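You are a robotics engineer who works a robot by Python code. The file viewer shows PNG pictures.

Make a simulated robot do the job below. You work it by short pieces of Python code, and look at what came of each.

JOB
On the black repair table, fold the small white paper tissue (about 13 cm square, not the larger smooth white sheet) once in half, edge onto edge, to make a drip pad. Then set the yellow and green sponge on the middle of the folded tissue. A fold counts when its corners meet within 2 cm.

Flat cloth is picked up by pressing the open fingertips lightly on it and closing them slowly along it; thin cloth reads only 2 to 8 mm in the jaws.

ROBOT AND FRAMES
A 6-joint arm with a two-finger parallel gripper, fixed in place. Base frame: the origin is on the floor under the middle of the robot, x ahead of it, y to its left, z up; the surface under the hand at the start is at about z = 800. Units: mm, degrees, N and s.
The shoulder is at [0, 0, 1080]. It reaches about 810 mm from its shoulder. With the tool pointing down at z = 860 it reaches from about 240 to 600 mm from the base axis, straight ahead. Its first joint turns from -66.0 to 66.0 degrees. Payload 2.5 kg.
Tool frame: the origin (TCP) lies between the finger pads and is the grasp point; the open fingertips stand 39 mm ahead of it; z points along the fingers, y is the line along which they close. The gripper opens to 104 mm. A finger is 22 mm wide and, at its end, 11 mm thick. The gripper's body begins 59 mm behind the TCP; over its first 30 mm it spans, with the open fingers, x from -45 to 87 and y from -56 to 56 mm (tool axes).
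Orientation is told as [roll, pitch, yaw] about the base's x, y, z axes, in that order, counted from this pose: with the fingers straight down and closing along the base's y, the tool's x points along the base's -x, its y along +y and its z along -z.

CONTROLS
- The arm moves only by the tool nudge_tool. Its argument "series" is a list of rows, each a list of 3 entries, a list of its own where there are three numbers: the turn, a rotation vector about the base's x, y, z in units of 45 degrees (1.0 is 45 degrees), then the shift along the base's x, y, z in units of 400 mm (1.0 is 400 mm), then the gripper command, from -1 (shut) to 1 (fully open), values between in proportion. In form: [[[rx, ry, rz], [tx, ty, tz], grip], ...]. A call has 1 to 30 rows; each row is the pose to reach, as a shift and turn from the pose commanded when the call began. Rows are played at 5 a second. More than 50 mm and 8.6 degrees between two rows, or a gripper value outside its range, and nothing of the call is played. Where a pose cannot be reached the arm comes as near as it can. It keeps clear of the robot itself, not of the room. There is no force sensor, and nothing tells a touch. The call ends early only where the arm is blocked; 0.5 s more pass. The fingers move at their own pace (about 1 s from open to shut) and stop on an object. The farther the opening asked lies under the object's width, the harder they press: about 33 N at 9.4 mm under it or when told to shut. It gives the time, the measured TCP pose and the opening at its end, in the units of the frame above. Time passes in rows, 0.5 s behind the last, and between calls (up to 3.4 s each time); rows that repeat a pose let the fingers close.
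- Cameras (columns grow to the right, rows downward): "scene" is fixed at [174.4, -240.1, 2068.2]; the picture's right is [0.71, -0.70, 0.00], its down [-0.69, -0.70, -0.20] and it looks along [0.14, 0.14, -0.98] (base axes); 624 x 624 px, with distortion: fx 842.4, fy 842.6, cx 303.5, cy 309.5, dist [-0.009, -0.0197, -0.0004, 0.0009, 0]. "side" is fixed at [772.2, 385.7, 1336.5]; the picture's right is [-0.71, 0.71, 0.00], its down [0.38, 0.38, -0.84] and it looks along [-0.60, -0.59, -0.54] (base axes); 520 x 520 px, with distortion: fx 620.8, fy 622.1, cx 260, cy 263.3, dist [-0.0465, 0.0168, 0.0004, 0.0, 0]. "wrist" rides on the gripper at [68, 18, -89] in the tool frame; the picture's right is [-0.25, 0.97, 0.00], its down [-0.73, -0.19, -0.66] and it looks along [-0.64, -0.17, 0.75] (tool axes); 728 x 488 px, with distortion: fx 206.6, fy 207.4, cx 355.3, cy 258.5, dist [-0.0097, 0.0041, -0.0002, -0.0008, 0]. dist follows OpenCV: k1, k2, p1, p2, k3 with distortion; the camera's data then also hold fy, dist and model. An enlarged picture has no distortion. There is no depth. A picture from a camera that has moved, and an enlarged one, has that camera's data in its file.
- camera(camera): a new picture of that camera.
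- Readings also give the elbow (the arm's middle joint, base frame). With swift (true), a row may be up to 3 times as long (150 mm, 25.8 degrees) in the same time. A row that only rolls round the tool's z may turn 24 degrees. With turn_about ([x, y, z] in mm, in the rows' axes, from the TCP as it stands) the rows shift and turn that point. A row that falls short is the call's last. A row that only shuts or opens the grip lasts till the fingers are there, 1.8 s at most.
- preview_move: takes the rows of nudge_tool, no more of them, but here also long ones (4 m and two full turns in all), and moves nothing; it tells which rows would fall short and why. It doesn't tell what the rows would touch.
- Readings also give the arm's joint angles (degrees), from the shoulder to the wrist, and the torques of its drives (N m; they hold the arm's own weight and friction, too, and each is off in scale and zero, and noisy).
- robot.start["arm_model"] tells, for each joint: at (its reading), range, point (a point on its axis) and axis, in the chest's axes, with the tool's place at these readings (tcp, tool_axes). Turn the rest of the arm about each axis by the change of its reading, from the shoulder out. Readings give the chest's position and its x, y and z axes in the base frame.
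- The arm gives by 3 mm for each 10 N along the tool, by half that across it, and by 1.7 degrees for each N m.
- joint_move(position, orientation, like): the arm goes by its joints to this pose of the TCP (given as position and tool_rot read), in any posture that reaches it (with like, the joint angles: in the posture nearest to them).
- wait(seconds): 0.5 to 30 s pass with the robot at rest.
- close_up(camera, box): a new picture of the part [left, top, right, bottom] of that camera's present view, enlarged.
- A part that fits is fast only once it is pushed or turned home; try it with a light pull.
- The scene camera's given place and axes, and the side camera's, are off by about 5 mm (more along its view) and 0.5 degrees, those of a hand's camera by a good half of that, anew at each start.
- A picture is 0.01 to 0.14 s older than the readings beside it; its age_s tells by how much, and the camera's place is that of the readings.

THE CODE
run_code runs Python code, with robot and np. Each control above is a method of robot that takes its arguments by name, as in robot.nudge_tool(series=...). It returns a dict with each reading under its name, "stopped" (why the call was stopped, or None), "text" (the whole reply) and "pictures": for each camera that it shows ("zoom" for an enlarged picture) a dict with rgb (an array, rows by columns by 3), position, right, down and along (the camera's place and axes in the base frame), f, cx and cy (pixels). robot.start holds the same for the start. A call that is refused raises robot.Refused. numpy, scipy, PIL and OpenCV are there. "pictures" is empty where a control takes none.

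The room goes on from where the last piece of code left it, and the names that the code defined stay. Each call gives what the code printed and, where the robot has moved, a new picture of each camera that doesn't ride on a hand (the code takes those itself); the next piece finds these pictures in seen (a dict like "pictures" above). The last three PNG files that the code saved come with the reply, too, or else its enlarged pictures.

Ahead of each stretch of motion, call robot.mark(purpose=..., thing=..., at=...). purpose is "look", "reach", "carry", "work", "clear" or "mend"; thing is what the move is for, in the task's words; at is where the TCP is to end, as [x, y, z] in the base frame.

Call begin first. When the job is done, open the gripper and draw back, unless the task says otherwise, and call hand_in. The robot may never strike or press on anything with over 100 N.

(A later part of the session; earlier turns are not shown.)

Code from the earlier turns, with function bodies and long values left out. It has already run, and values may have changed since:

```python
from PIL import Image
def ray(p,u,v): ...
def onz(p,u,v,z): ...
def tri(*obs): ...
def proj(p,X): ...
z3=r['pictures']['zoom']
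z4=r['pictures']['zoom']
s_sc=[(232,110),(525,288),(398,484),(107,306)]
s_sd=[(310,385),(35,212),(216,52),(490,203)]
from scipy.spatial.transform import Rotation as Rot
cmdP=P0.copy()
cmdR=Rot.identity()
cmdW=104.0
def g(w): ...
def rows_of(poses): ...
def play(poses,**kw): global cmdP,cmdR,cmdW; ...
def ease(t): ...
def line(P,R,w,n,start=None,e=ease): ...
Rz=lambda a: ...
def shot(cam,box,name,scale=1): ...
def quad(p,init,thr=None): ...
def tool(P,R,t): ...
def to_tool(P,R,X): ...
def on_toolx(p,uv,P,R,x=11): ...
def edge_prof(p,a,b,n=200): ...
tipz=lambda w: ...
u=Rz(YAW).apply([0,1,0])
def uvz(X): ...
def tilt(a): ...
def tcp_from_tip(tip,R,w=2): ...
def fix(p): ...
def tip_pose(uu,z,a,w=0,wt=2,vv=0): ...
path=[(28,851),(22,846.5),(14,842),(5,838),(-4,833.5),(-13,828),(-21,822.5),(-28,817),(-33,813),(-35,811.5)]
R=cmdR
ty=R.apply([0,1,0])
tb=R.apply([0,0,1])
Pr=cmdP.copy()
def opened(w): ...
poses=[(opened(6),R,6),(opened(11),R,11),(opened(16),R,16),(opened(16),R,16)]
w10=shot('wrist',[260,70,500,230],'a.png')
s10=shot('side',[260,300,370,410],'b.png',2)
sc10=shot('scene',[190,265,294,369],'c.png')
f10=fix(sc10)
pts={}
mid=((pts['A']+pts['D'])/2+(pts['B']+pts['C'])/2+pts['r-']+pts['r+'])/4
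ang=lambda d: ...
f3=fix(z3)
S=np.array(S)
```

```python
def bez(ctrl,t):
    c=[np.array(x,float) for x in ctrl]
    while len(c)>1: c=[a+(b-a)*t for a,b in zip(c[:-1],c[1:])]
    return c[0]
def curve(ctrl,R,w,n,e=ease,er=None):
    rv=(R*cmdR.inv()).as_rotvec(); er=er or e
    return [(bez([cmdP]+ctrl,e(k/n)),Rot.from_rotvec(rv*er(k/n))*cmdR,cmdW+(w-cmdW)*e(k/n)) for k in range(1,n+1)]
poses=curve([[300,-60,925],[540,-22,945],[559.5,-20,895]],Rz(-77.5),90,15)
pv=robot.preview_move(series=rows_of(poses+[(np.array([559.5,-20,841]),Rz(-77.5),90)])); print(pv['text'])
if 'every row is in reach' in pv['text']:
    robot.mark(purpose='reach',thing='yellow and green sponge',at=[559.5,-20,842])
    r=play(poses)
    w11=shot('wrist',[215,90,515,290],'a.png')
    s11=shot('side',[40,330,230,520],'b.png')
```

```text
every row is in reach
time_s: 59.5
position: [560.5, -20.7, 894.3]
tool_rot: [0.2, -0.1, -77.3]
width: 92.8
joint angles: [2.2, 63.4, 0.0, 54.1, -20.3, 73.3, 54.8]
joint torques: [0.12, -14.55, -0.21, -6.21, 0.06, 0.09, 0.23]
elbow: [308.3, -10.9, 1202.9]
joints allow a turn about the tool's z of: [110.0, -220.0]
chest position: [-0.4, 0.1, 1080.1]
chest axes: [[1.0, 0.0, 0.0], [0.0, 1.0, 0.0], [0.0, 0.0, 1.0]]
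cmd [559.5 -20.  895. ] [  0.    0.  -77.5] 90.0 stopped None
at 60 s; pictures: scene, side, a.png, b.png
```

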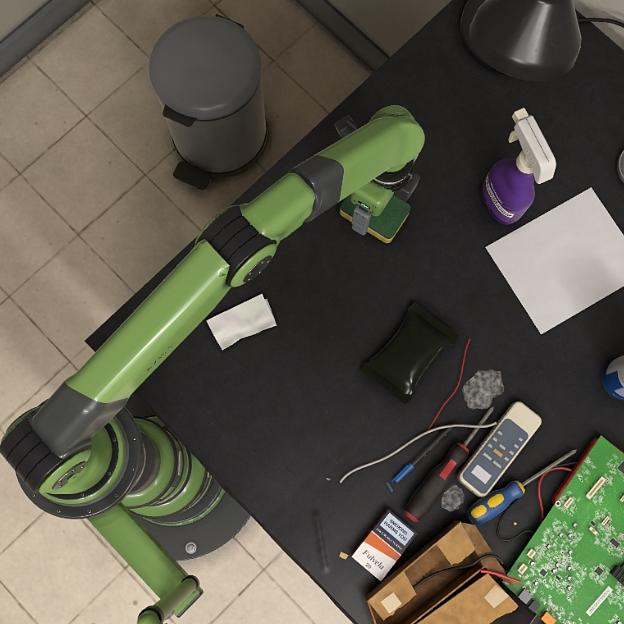

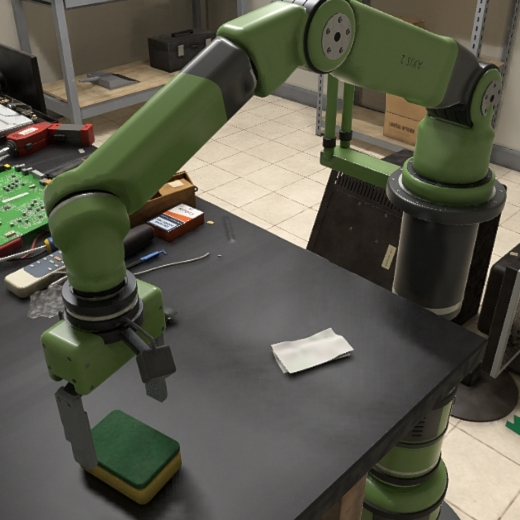

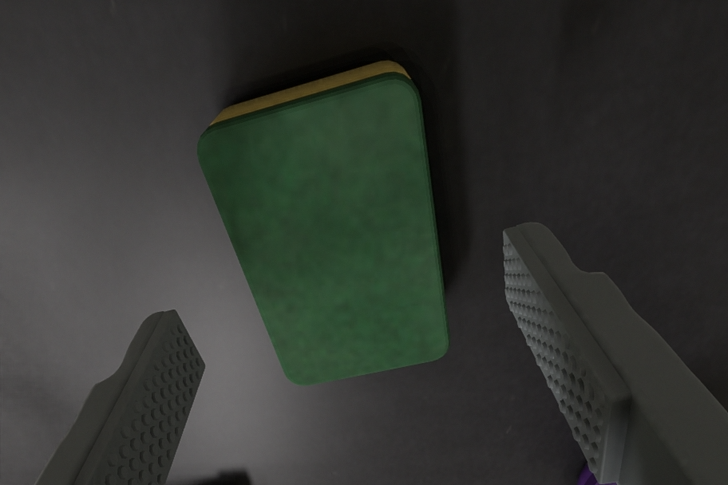

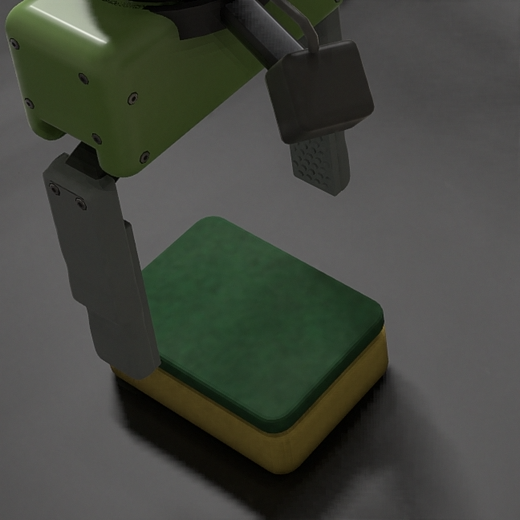

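```python
Q=np.array([onz(w11,*p,829.5) for p in [(417,68),(450,357),(292,387),(190,135)]])
print(Q,Q.mean(0),[ (round(np.linalg.norm(Q[i]-Q[i-1]),1),round(ang(Q[i]-Q[i-1]),1)) for i in range(4)])
print(w11['position'],tool(cmdP,cmdR,[68,18,-89]))
sc11=shot('scene',[190,265,294,369],'a.png')
s11b=shot('side',[260,300,370,410],'b.png')
```

```text
[[581.7   30.06 829.5 ]
 [599.81 -60.14 829.5 ]
 [539.64 -72.07 829.5 ]
 [520.41  17.02 829.5 ]] [560.39 -21.28 829.5 ] [(np.float64(62.7), np.float64(12.0)), (np.float64(92.0), np.float64(-78.6)), (np.float64(61.3), np.float64(-168.8)), (np.float64(91.1), np.float64(102.2))]
[562.2  48.4 982.1] [562.36  50.28 984.  ]
at 60 s; pictures: a.png, b.png
```

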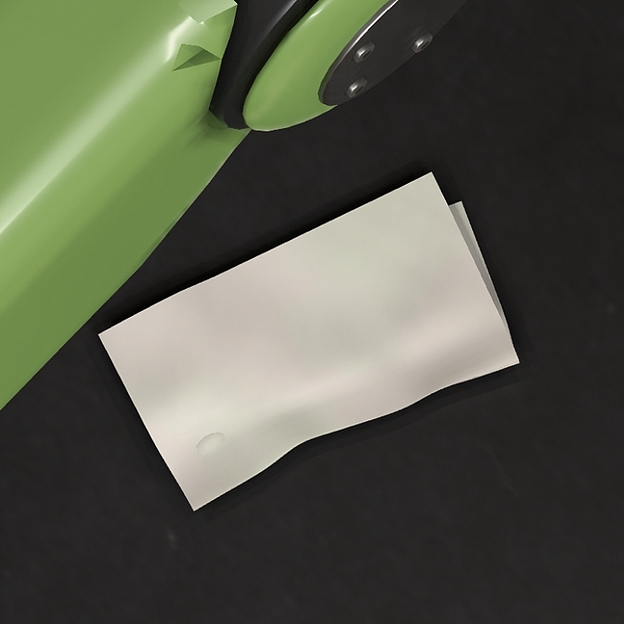

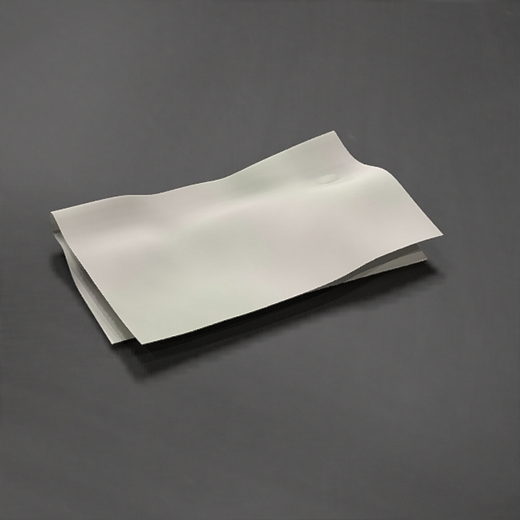

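```python
robot.mark(purpose='reach',thing='yellow and green sponge',at=[560.2,-20.3,842])
G=np.array([560.2,-20.3,842.0]); RG=Rz(-78)
poses=line(G,RG,80,5)+[(G,RG,w) for w in (72,64,56,56,56)]
r=play(poses)
w12=shot('wrist',[215,90,515,290],'a.png')
s12=shot('side',[40,330,230,520],'b.png')
```

```text
time_s: 62.8
position: [560.5, -20.4, 840.9]
tool_rot: [0.1, 0.0, -78.0]
width: 57.3
joint angles: [2.1, 69.1, 0.0, 53.6, -18.4, 67.2, 57.4]
joint torques: [0.28, -14.74, -0.34, -5.8, 0.14, 0.0, 0.24]
elbow: [317.7, -9.5, 1172.6]
joints allow a turn about the tool's z of: [110.0, -230.0]
chest position: [-0.4, 0.1, 1080.1]
chest axes: [[1.0, 0.0, 0.0], [0.0, 1.0, 0.0], [0.0, 0.0, 1.0]]
cmd [560.2 -20.3 842. ] [  0.   0. -78.] 56 stopped None
at 63 s; pictures: scene, side, a.png, b.png
```

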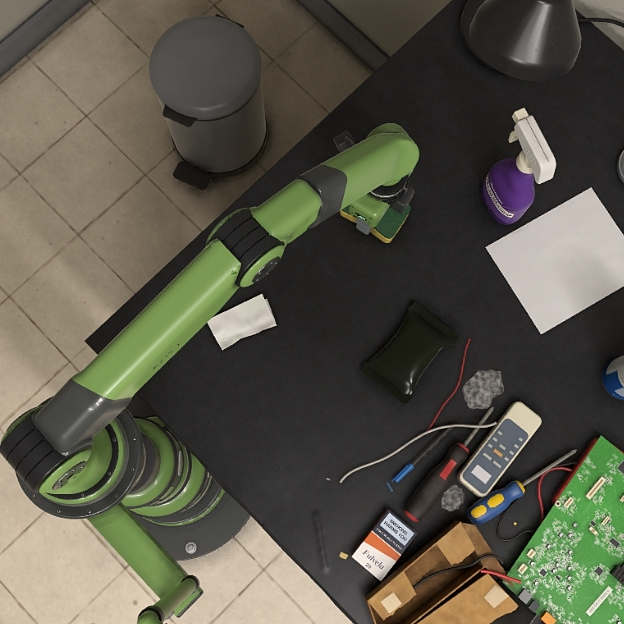

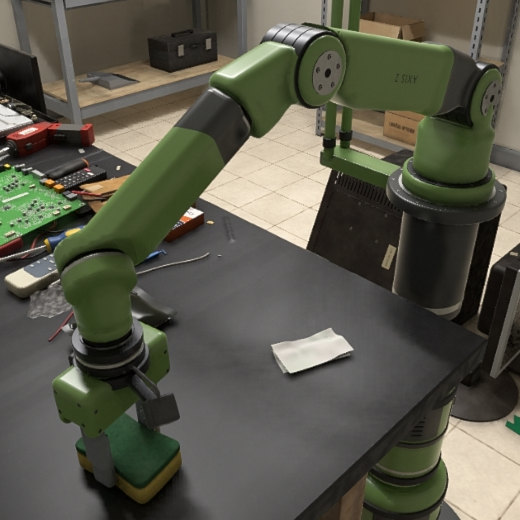

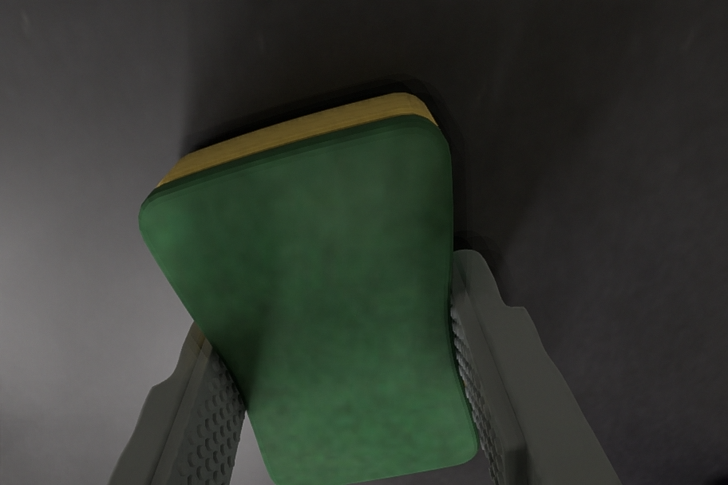

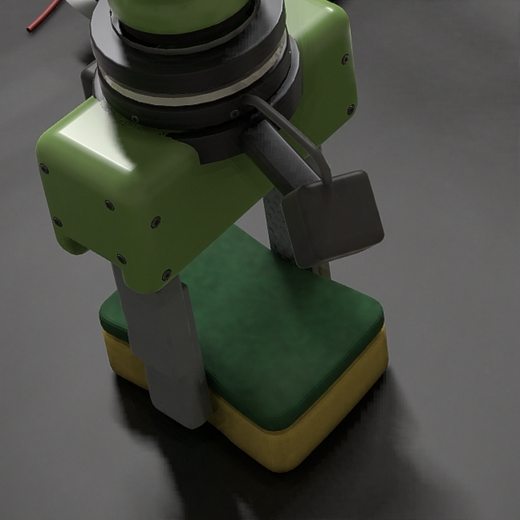

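```python
T=np.array([290.5,-3.0]); RT=Rz(-20.5)
poses=curve([[560,-20,915],[292,-3,935],[*T,866]],RT,56,16,er=lambda t:ease(np.clip((t-0.12)/0.76,0,1)))
pv=robot.preview_move(series=rows_of(poses+[(np.array([*T,845]),RT,56)])); print(pv['text'])
if 'every row is in reach' in pv['text']:
    robot.mark(purpose='carry',thing='yellow and green sponge',at=[290.5,-3,846])
    r=play(poses)
    w13=shot('wrist',[215,70,515,270],'a.png')
    s13=shot('side',[250,275,380,405],'b.png',2)
    sc13=shot('scene',[185,260,305,380],'c.png')
```

```text
every row is in reach
time_s: 66.5
position: [290.5, -3.6, 865.5]
tool_rot: [0.0, -0.1, -20.4]
width: 57.3
joint angles: [0.7, 35.3, 0.0, 134.0, -3.4, 12.3, 17.0]
joint torques: [0.34, -8.29, 0.22, -2.78, 0.21, -0.1, 0.22]
elbow: [210.6, -1.9, 1331.3]
joints allow a turn about the tool's z of: [160.0, -190.0]
chest position: [-0.4, 0.1, 1080.1]
chest axes: [[1.0, 0.0, 0.0], [0.0, 1.0, 0.0], [0.0, 0.0, 1.0]]
cmd [290.5  -3.  866. ] [  0.    0.  -20.5] 56.0 stopped None
at 67 s; pictures: scene, side, a.png, b.png, c.png
```

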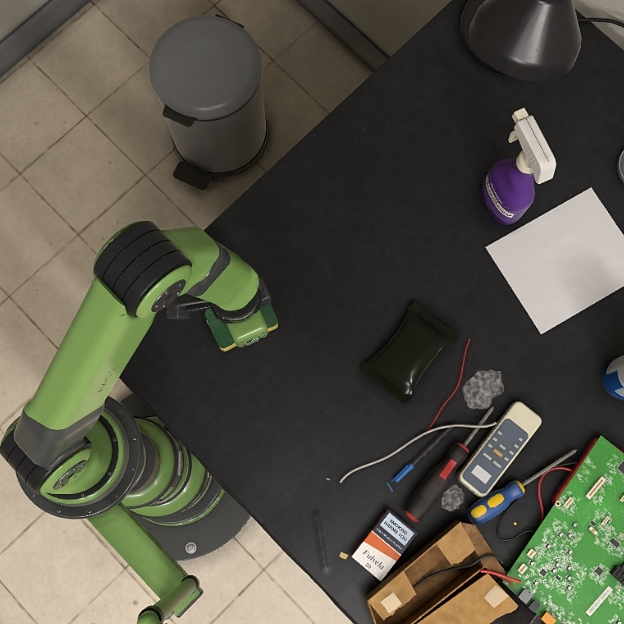

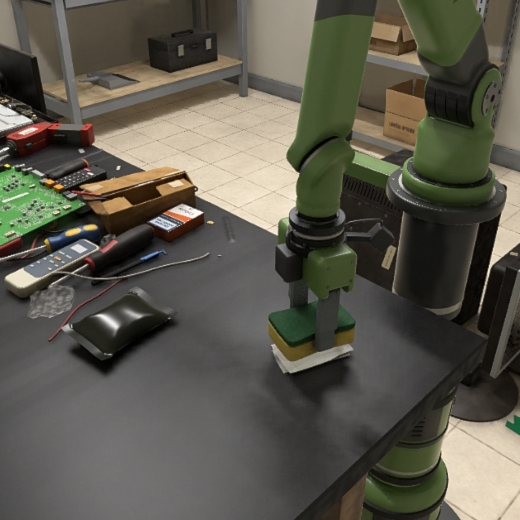

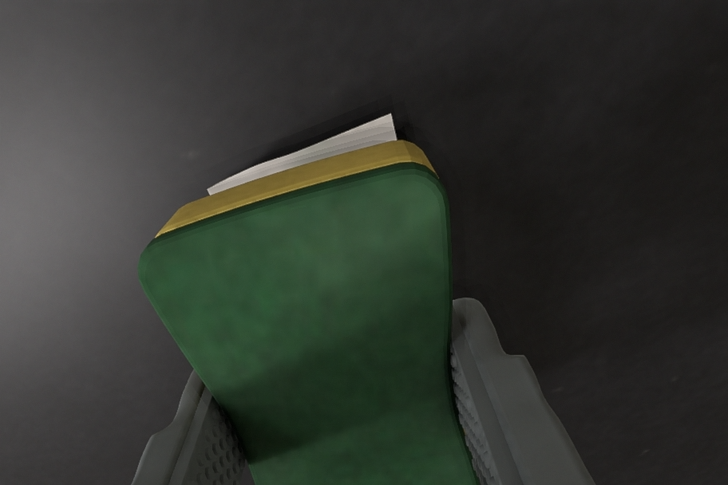

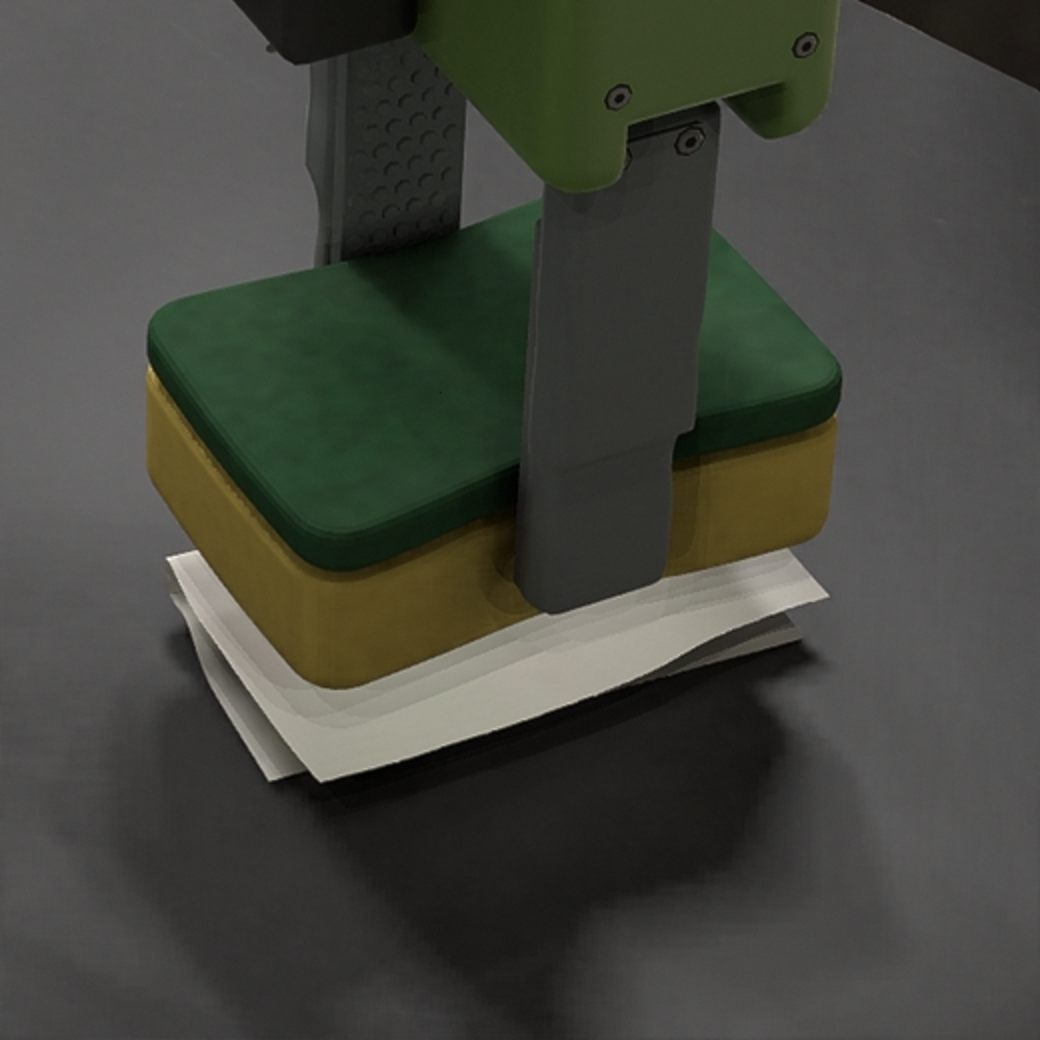

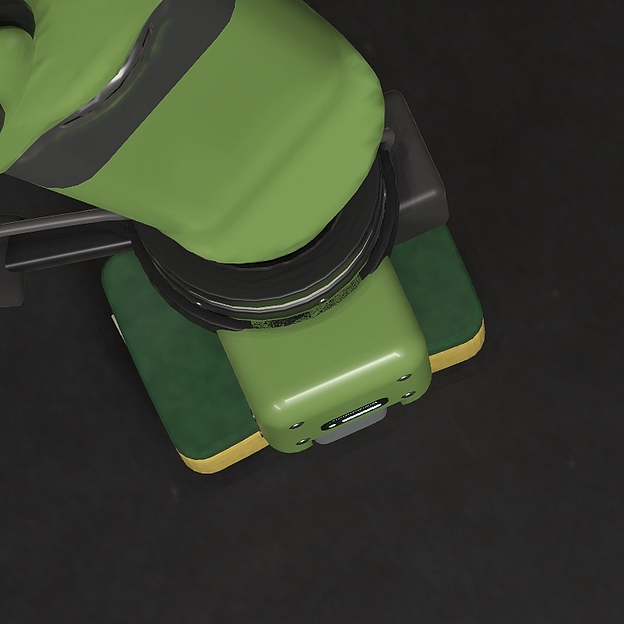

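```python
robot.mark(purpose='carry',thing='yellow and green sponge',at=[290.5,-3,845.5])
r=play(line([*T,845.5],RT,56,5))
s14=shot('side',[255,295,375,415],'a.png',2)
robot.mark(purpose='clear',thing='yellow and green sponge',at=[290.5,-3,970])
Pp=cmdP.copy()
poses=[(Pp,RT,62),(Pp,RT,70),(Pp+[0,0,1],RT,78),(Pp+[0,0,2],RT,84)]
poses+=line([*T,970],RT,104,8,start=poses[-1])
r=play(poses)
w15=shot('wrist',[270,85,450,205],'b.png',1.4)
s15=shot('side',[262,295,362,395],'c.png',2)
```

```text
time_s: 67.8
position: [290.6, -3.0, 845.7]
tool_rot: [0.0, -0.1, -20.4]
width: 57.3
joint angles: [0.7, 39.2, 0.0, 133.7, -2.4, 8.1, 18.3]
joint torques: [0.16, -8.84, 0.06, -2.86, 0.17, -0.01, 0.22]
elbow: [227.2, -2.9, 1320.5]
joints allow a turn about the tool's z of: [160.0, -190.0]
chest position: [-0.4, 0.1, 1080.1]
chest axes: [[1.0, 0.0, 0.0], [0.0, 1.0, 0.0], [0.0, 0.0, 1.0]]
cmd [290.5  -3.  845.5] [  0.    0.  -20.5] 56.0 stopped None
time_s: 71.0
position: [289.6, -5.1, 970.9]
tool_rot: [0.3, 0.1, -20.5]
width: 103.5
joint angles: [1.1, 16.3, 0.0, 130.5, -9.3, 38.6, 9.0]
joint torques: [-0.42, -7.1, -0.1, -5.15, 0.02, 0.08, 0.19]
elbow: [120.1, -3.9, 1392.3]
joints allow a turn about the tool's z of: [160.0, -180.0]
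chest position: [-0.4, 0.1, 1080.1]
chest axes: [[1.0, 0.0, 0.0], [0.0, 1.0, 0.0], [0.0, 0.0, 1.0]]
cmd [290.5  -3.  970. ] [  0.    0.  -20.5] 104.0 stopped None
at 71 s; pictures: scene, side, a.png, b.png, c.png
```

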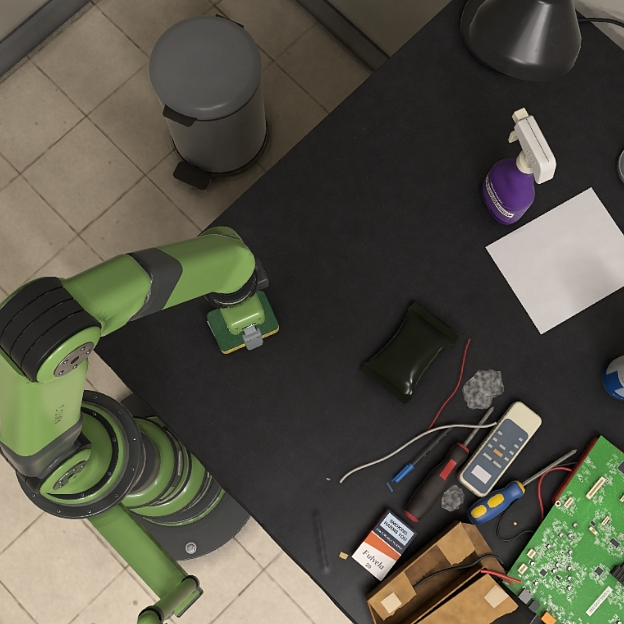

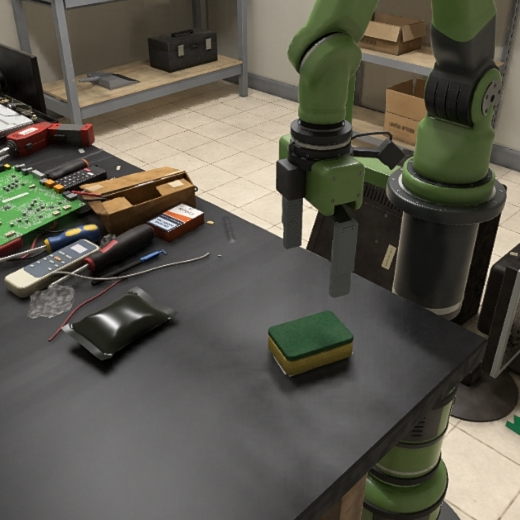

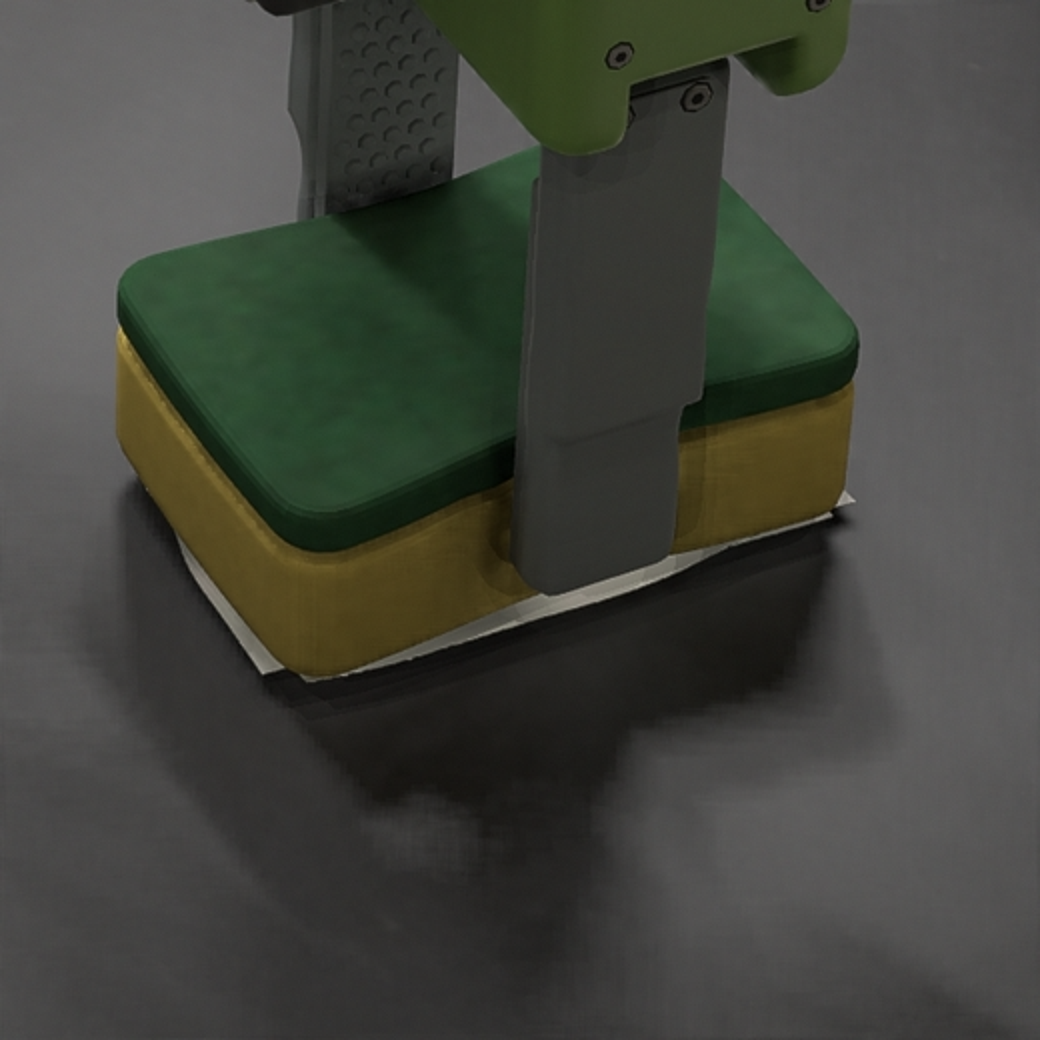

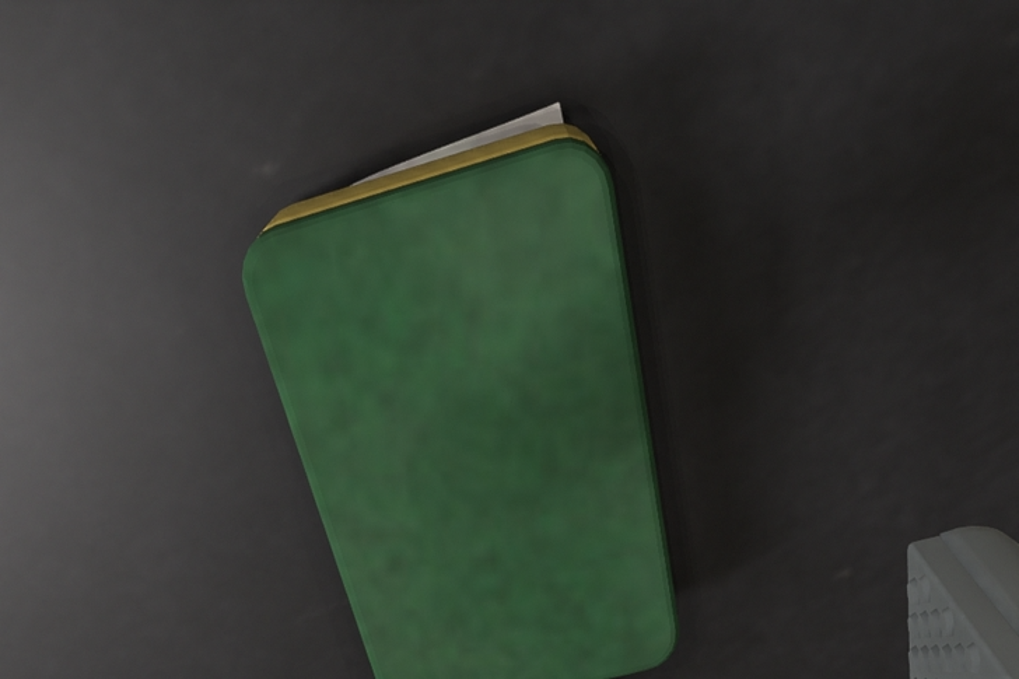

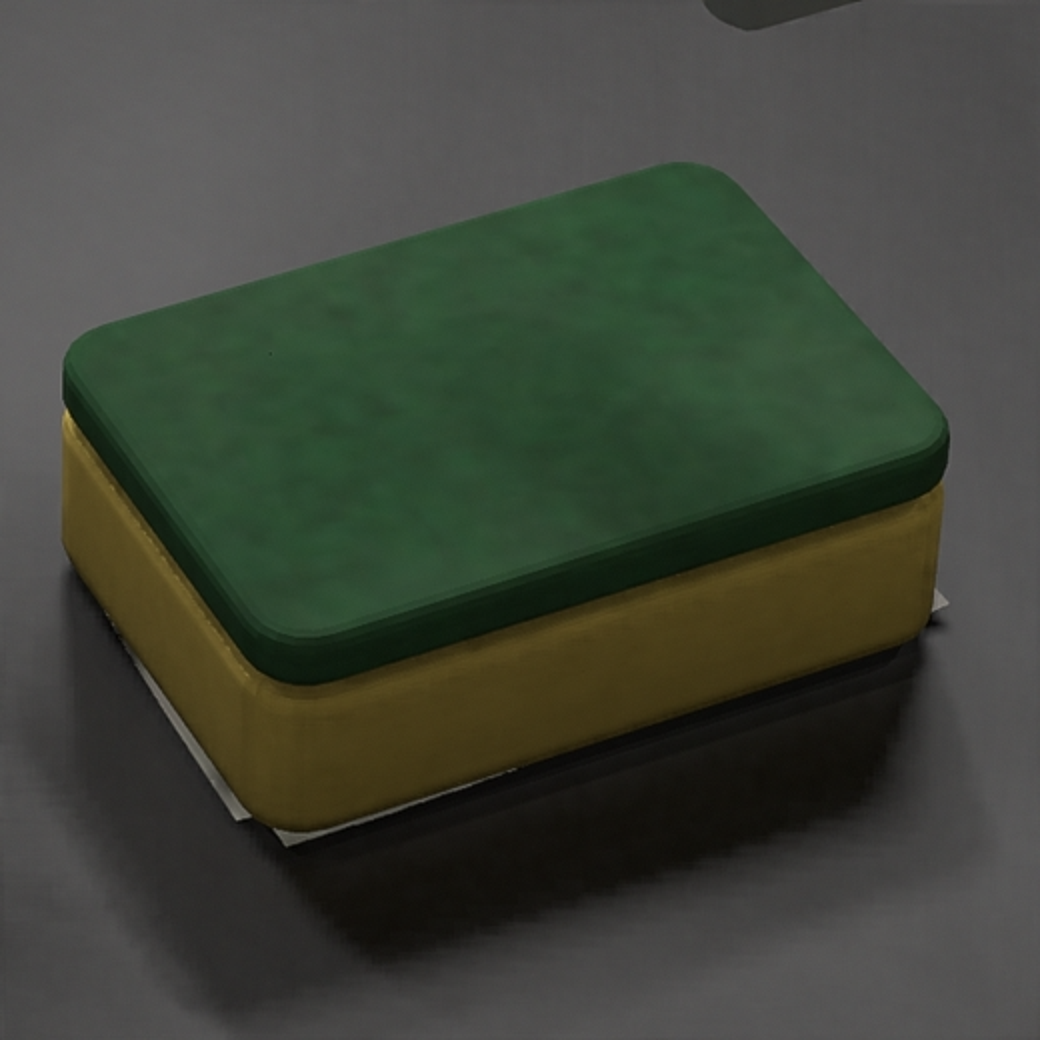

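```python
b=onz(s15,286/2,847/2,804);c=onz(s15,237/2,821/2,802);a=onz(s15,949/2,602/2,804)
print('B',uvz(b),'C',uvz(c),'gap',np.linalg.norm(b-c),'A',uvz(a))
a2=onz(s14,856/2,501/2,804);d2=onz(s14,832/2,516/2,802);print('A-D just before release',np.linalg.norm(a2-d2),uvz(a2),uvz(d2))
top=np.array([onz(s15,x/2,y/2,834) for x,y in [(283,655),(965,440),(708,150),(45,345)]]);print('sponge centre',top.mean(0),'pad mid',mid)
now=robot.camera(camera='scene')['pictures']['scene']['rgb'];st=robot.start['pictures']['scene']['rgb']
Image.fromarray(np.hstack([st,now])).save('a.png')
```

```text
B [ 42.1    7.91 804.  ] C [ 44.82  -0.31 802.  ] gap 8.893807383122512 A [-52.81  -1.73 804.  ]
A-D just before release 4.241065825213621 [-53.52  -1.55 804.  ] [-49.79  -1.86 802.  ]
sponge centre [289.02  -4.57 834.  ] pad mid [290.18  -3.23 808.31]
at 71 s; pictures: a.png
```

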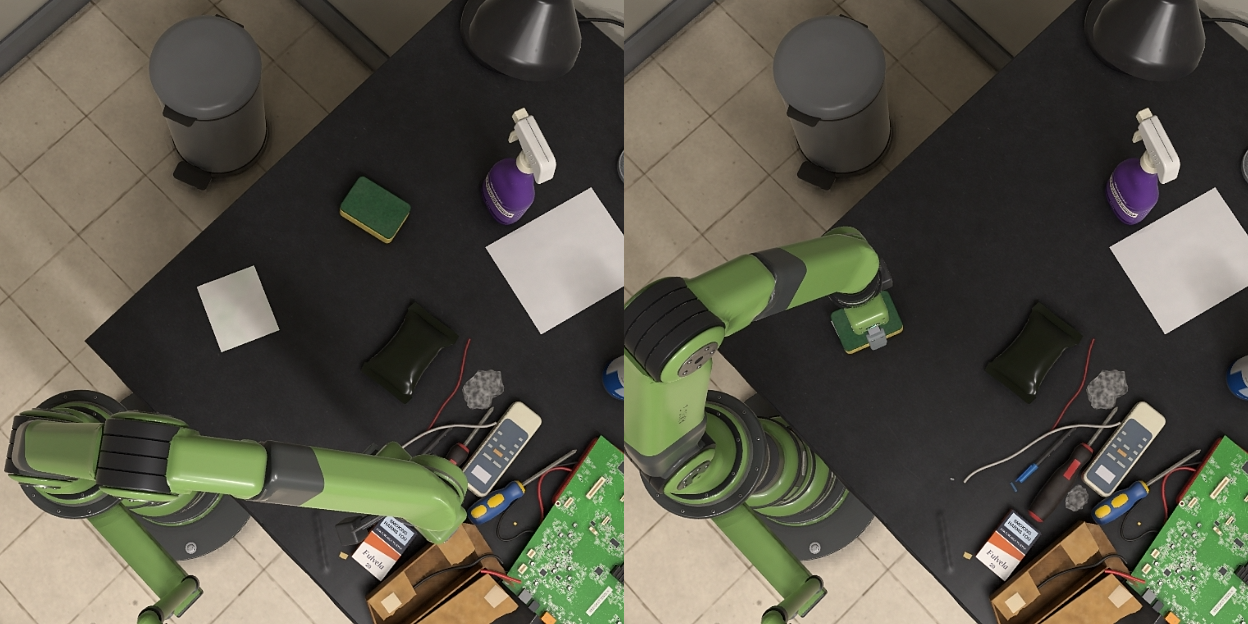

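Request:
hand_in()

```text
Handed in.
```

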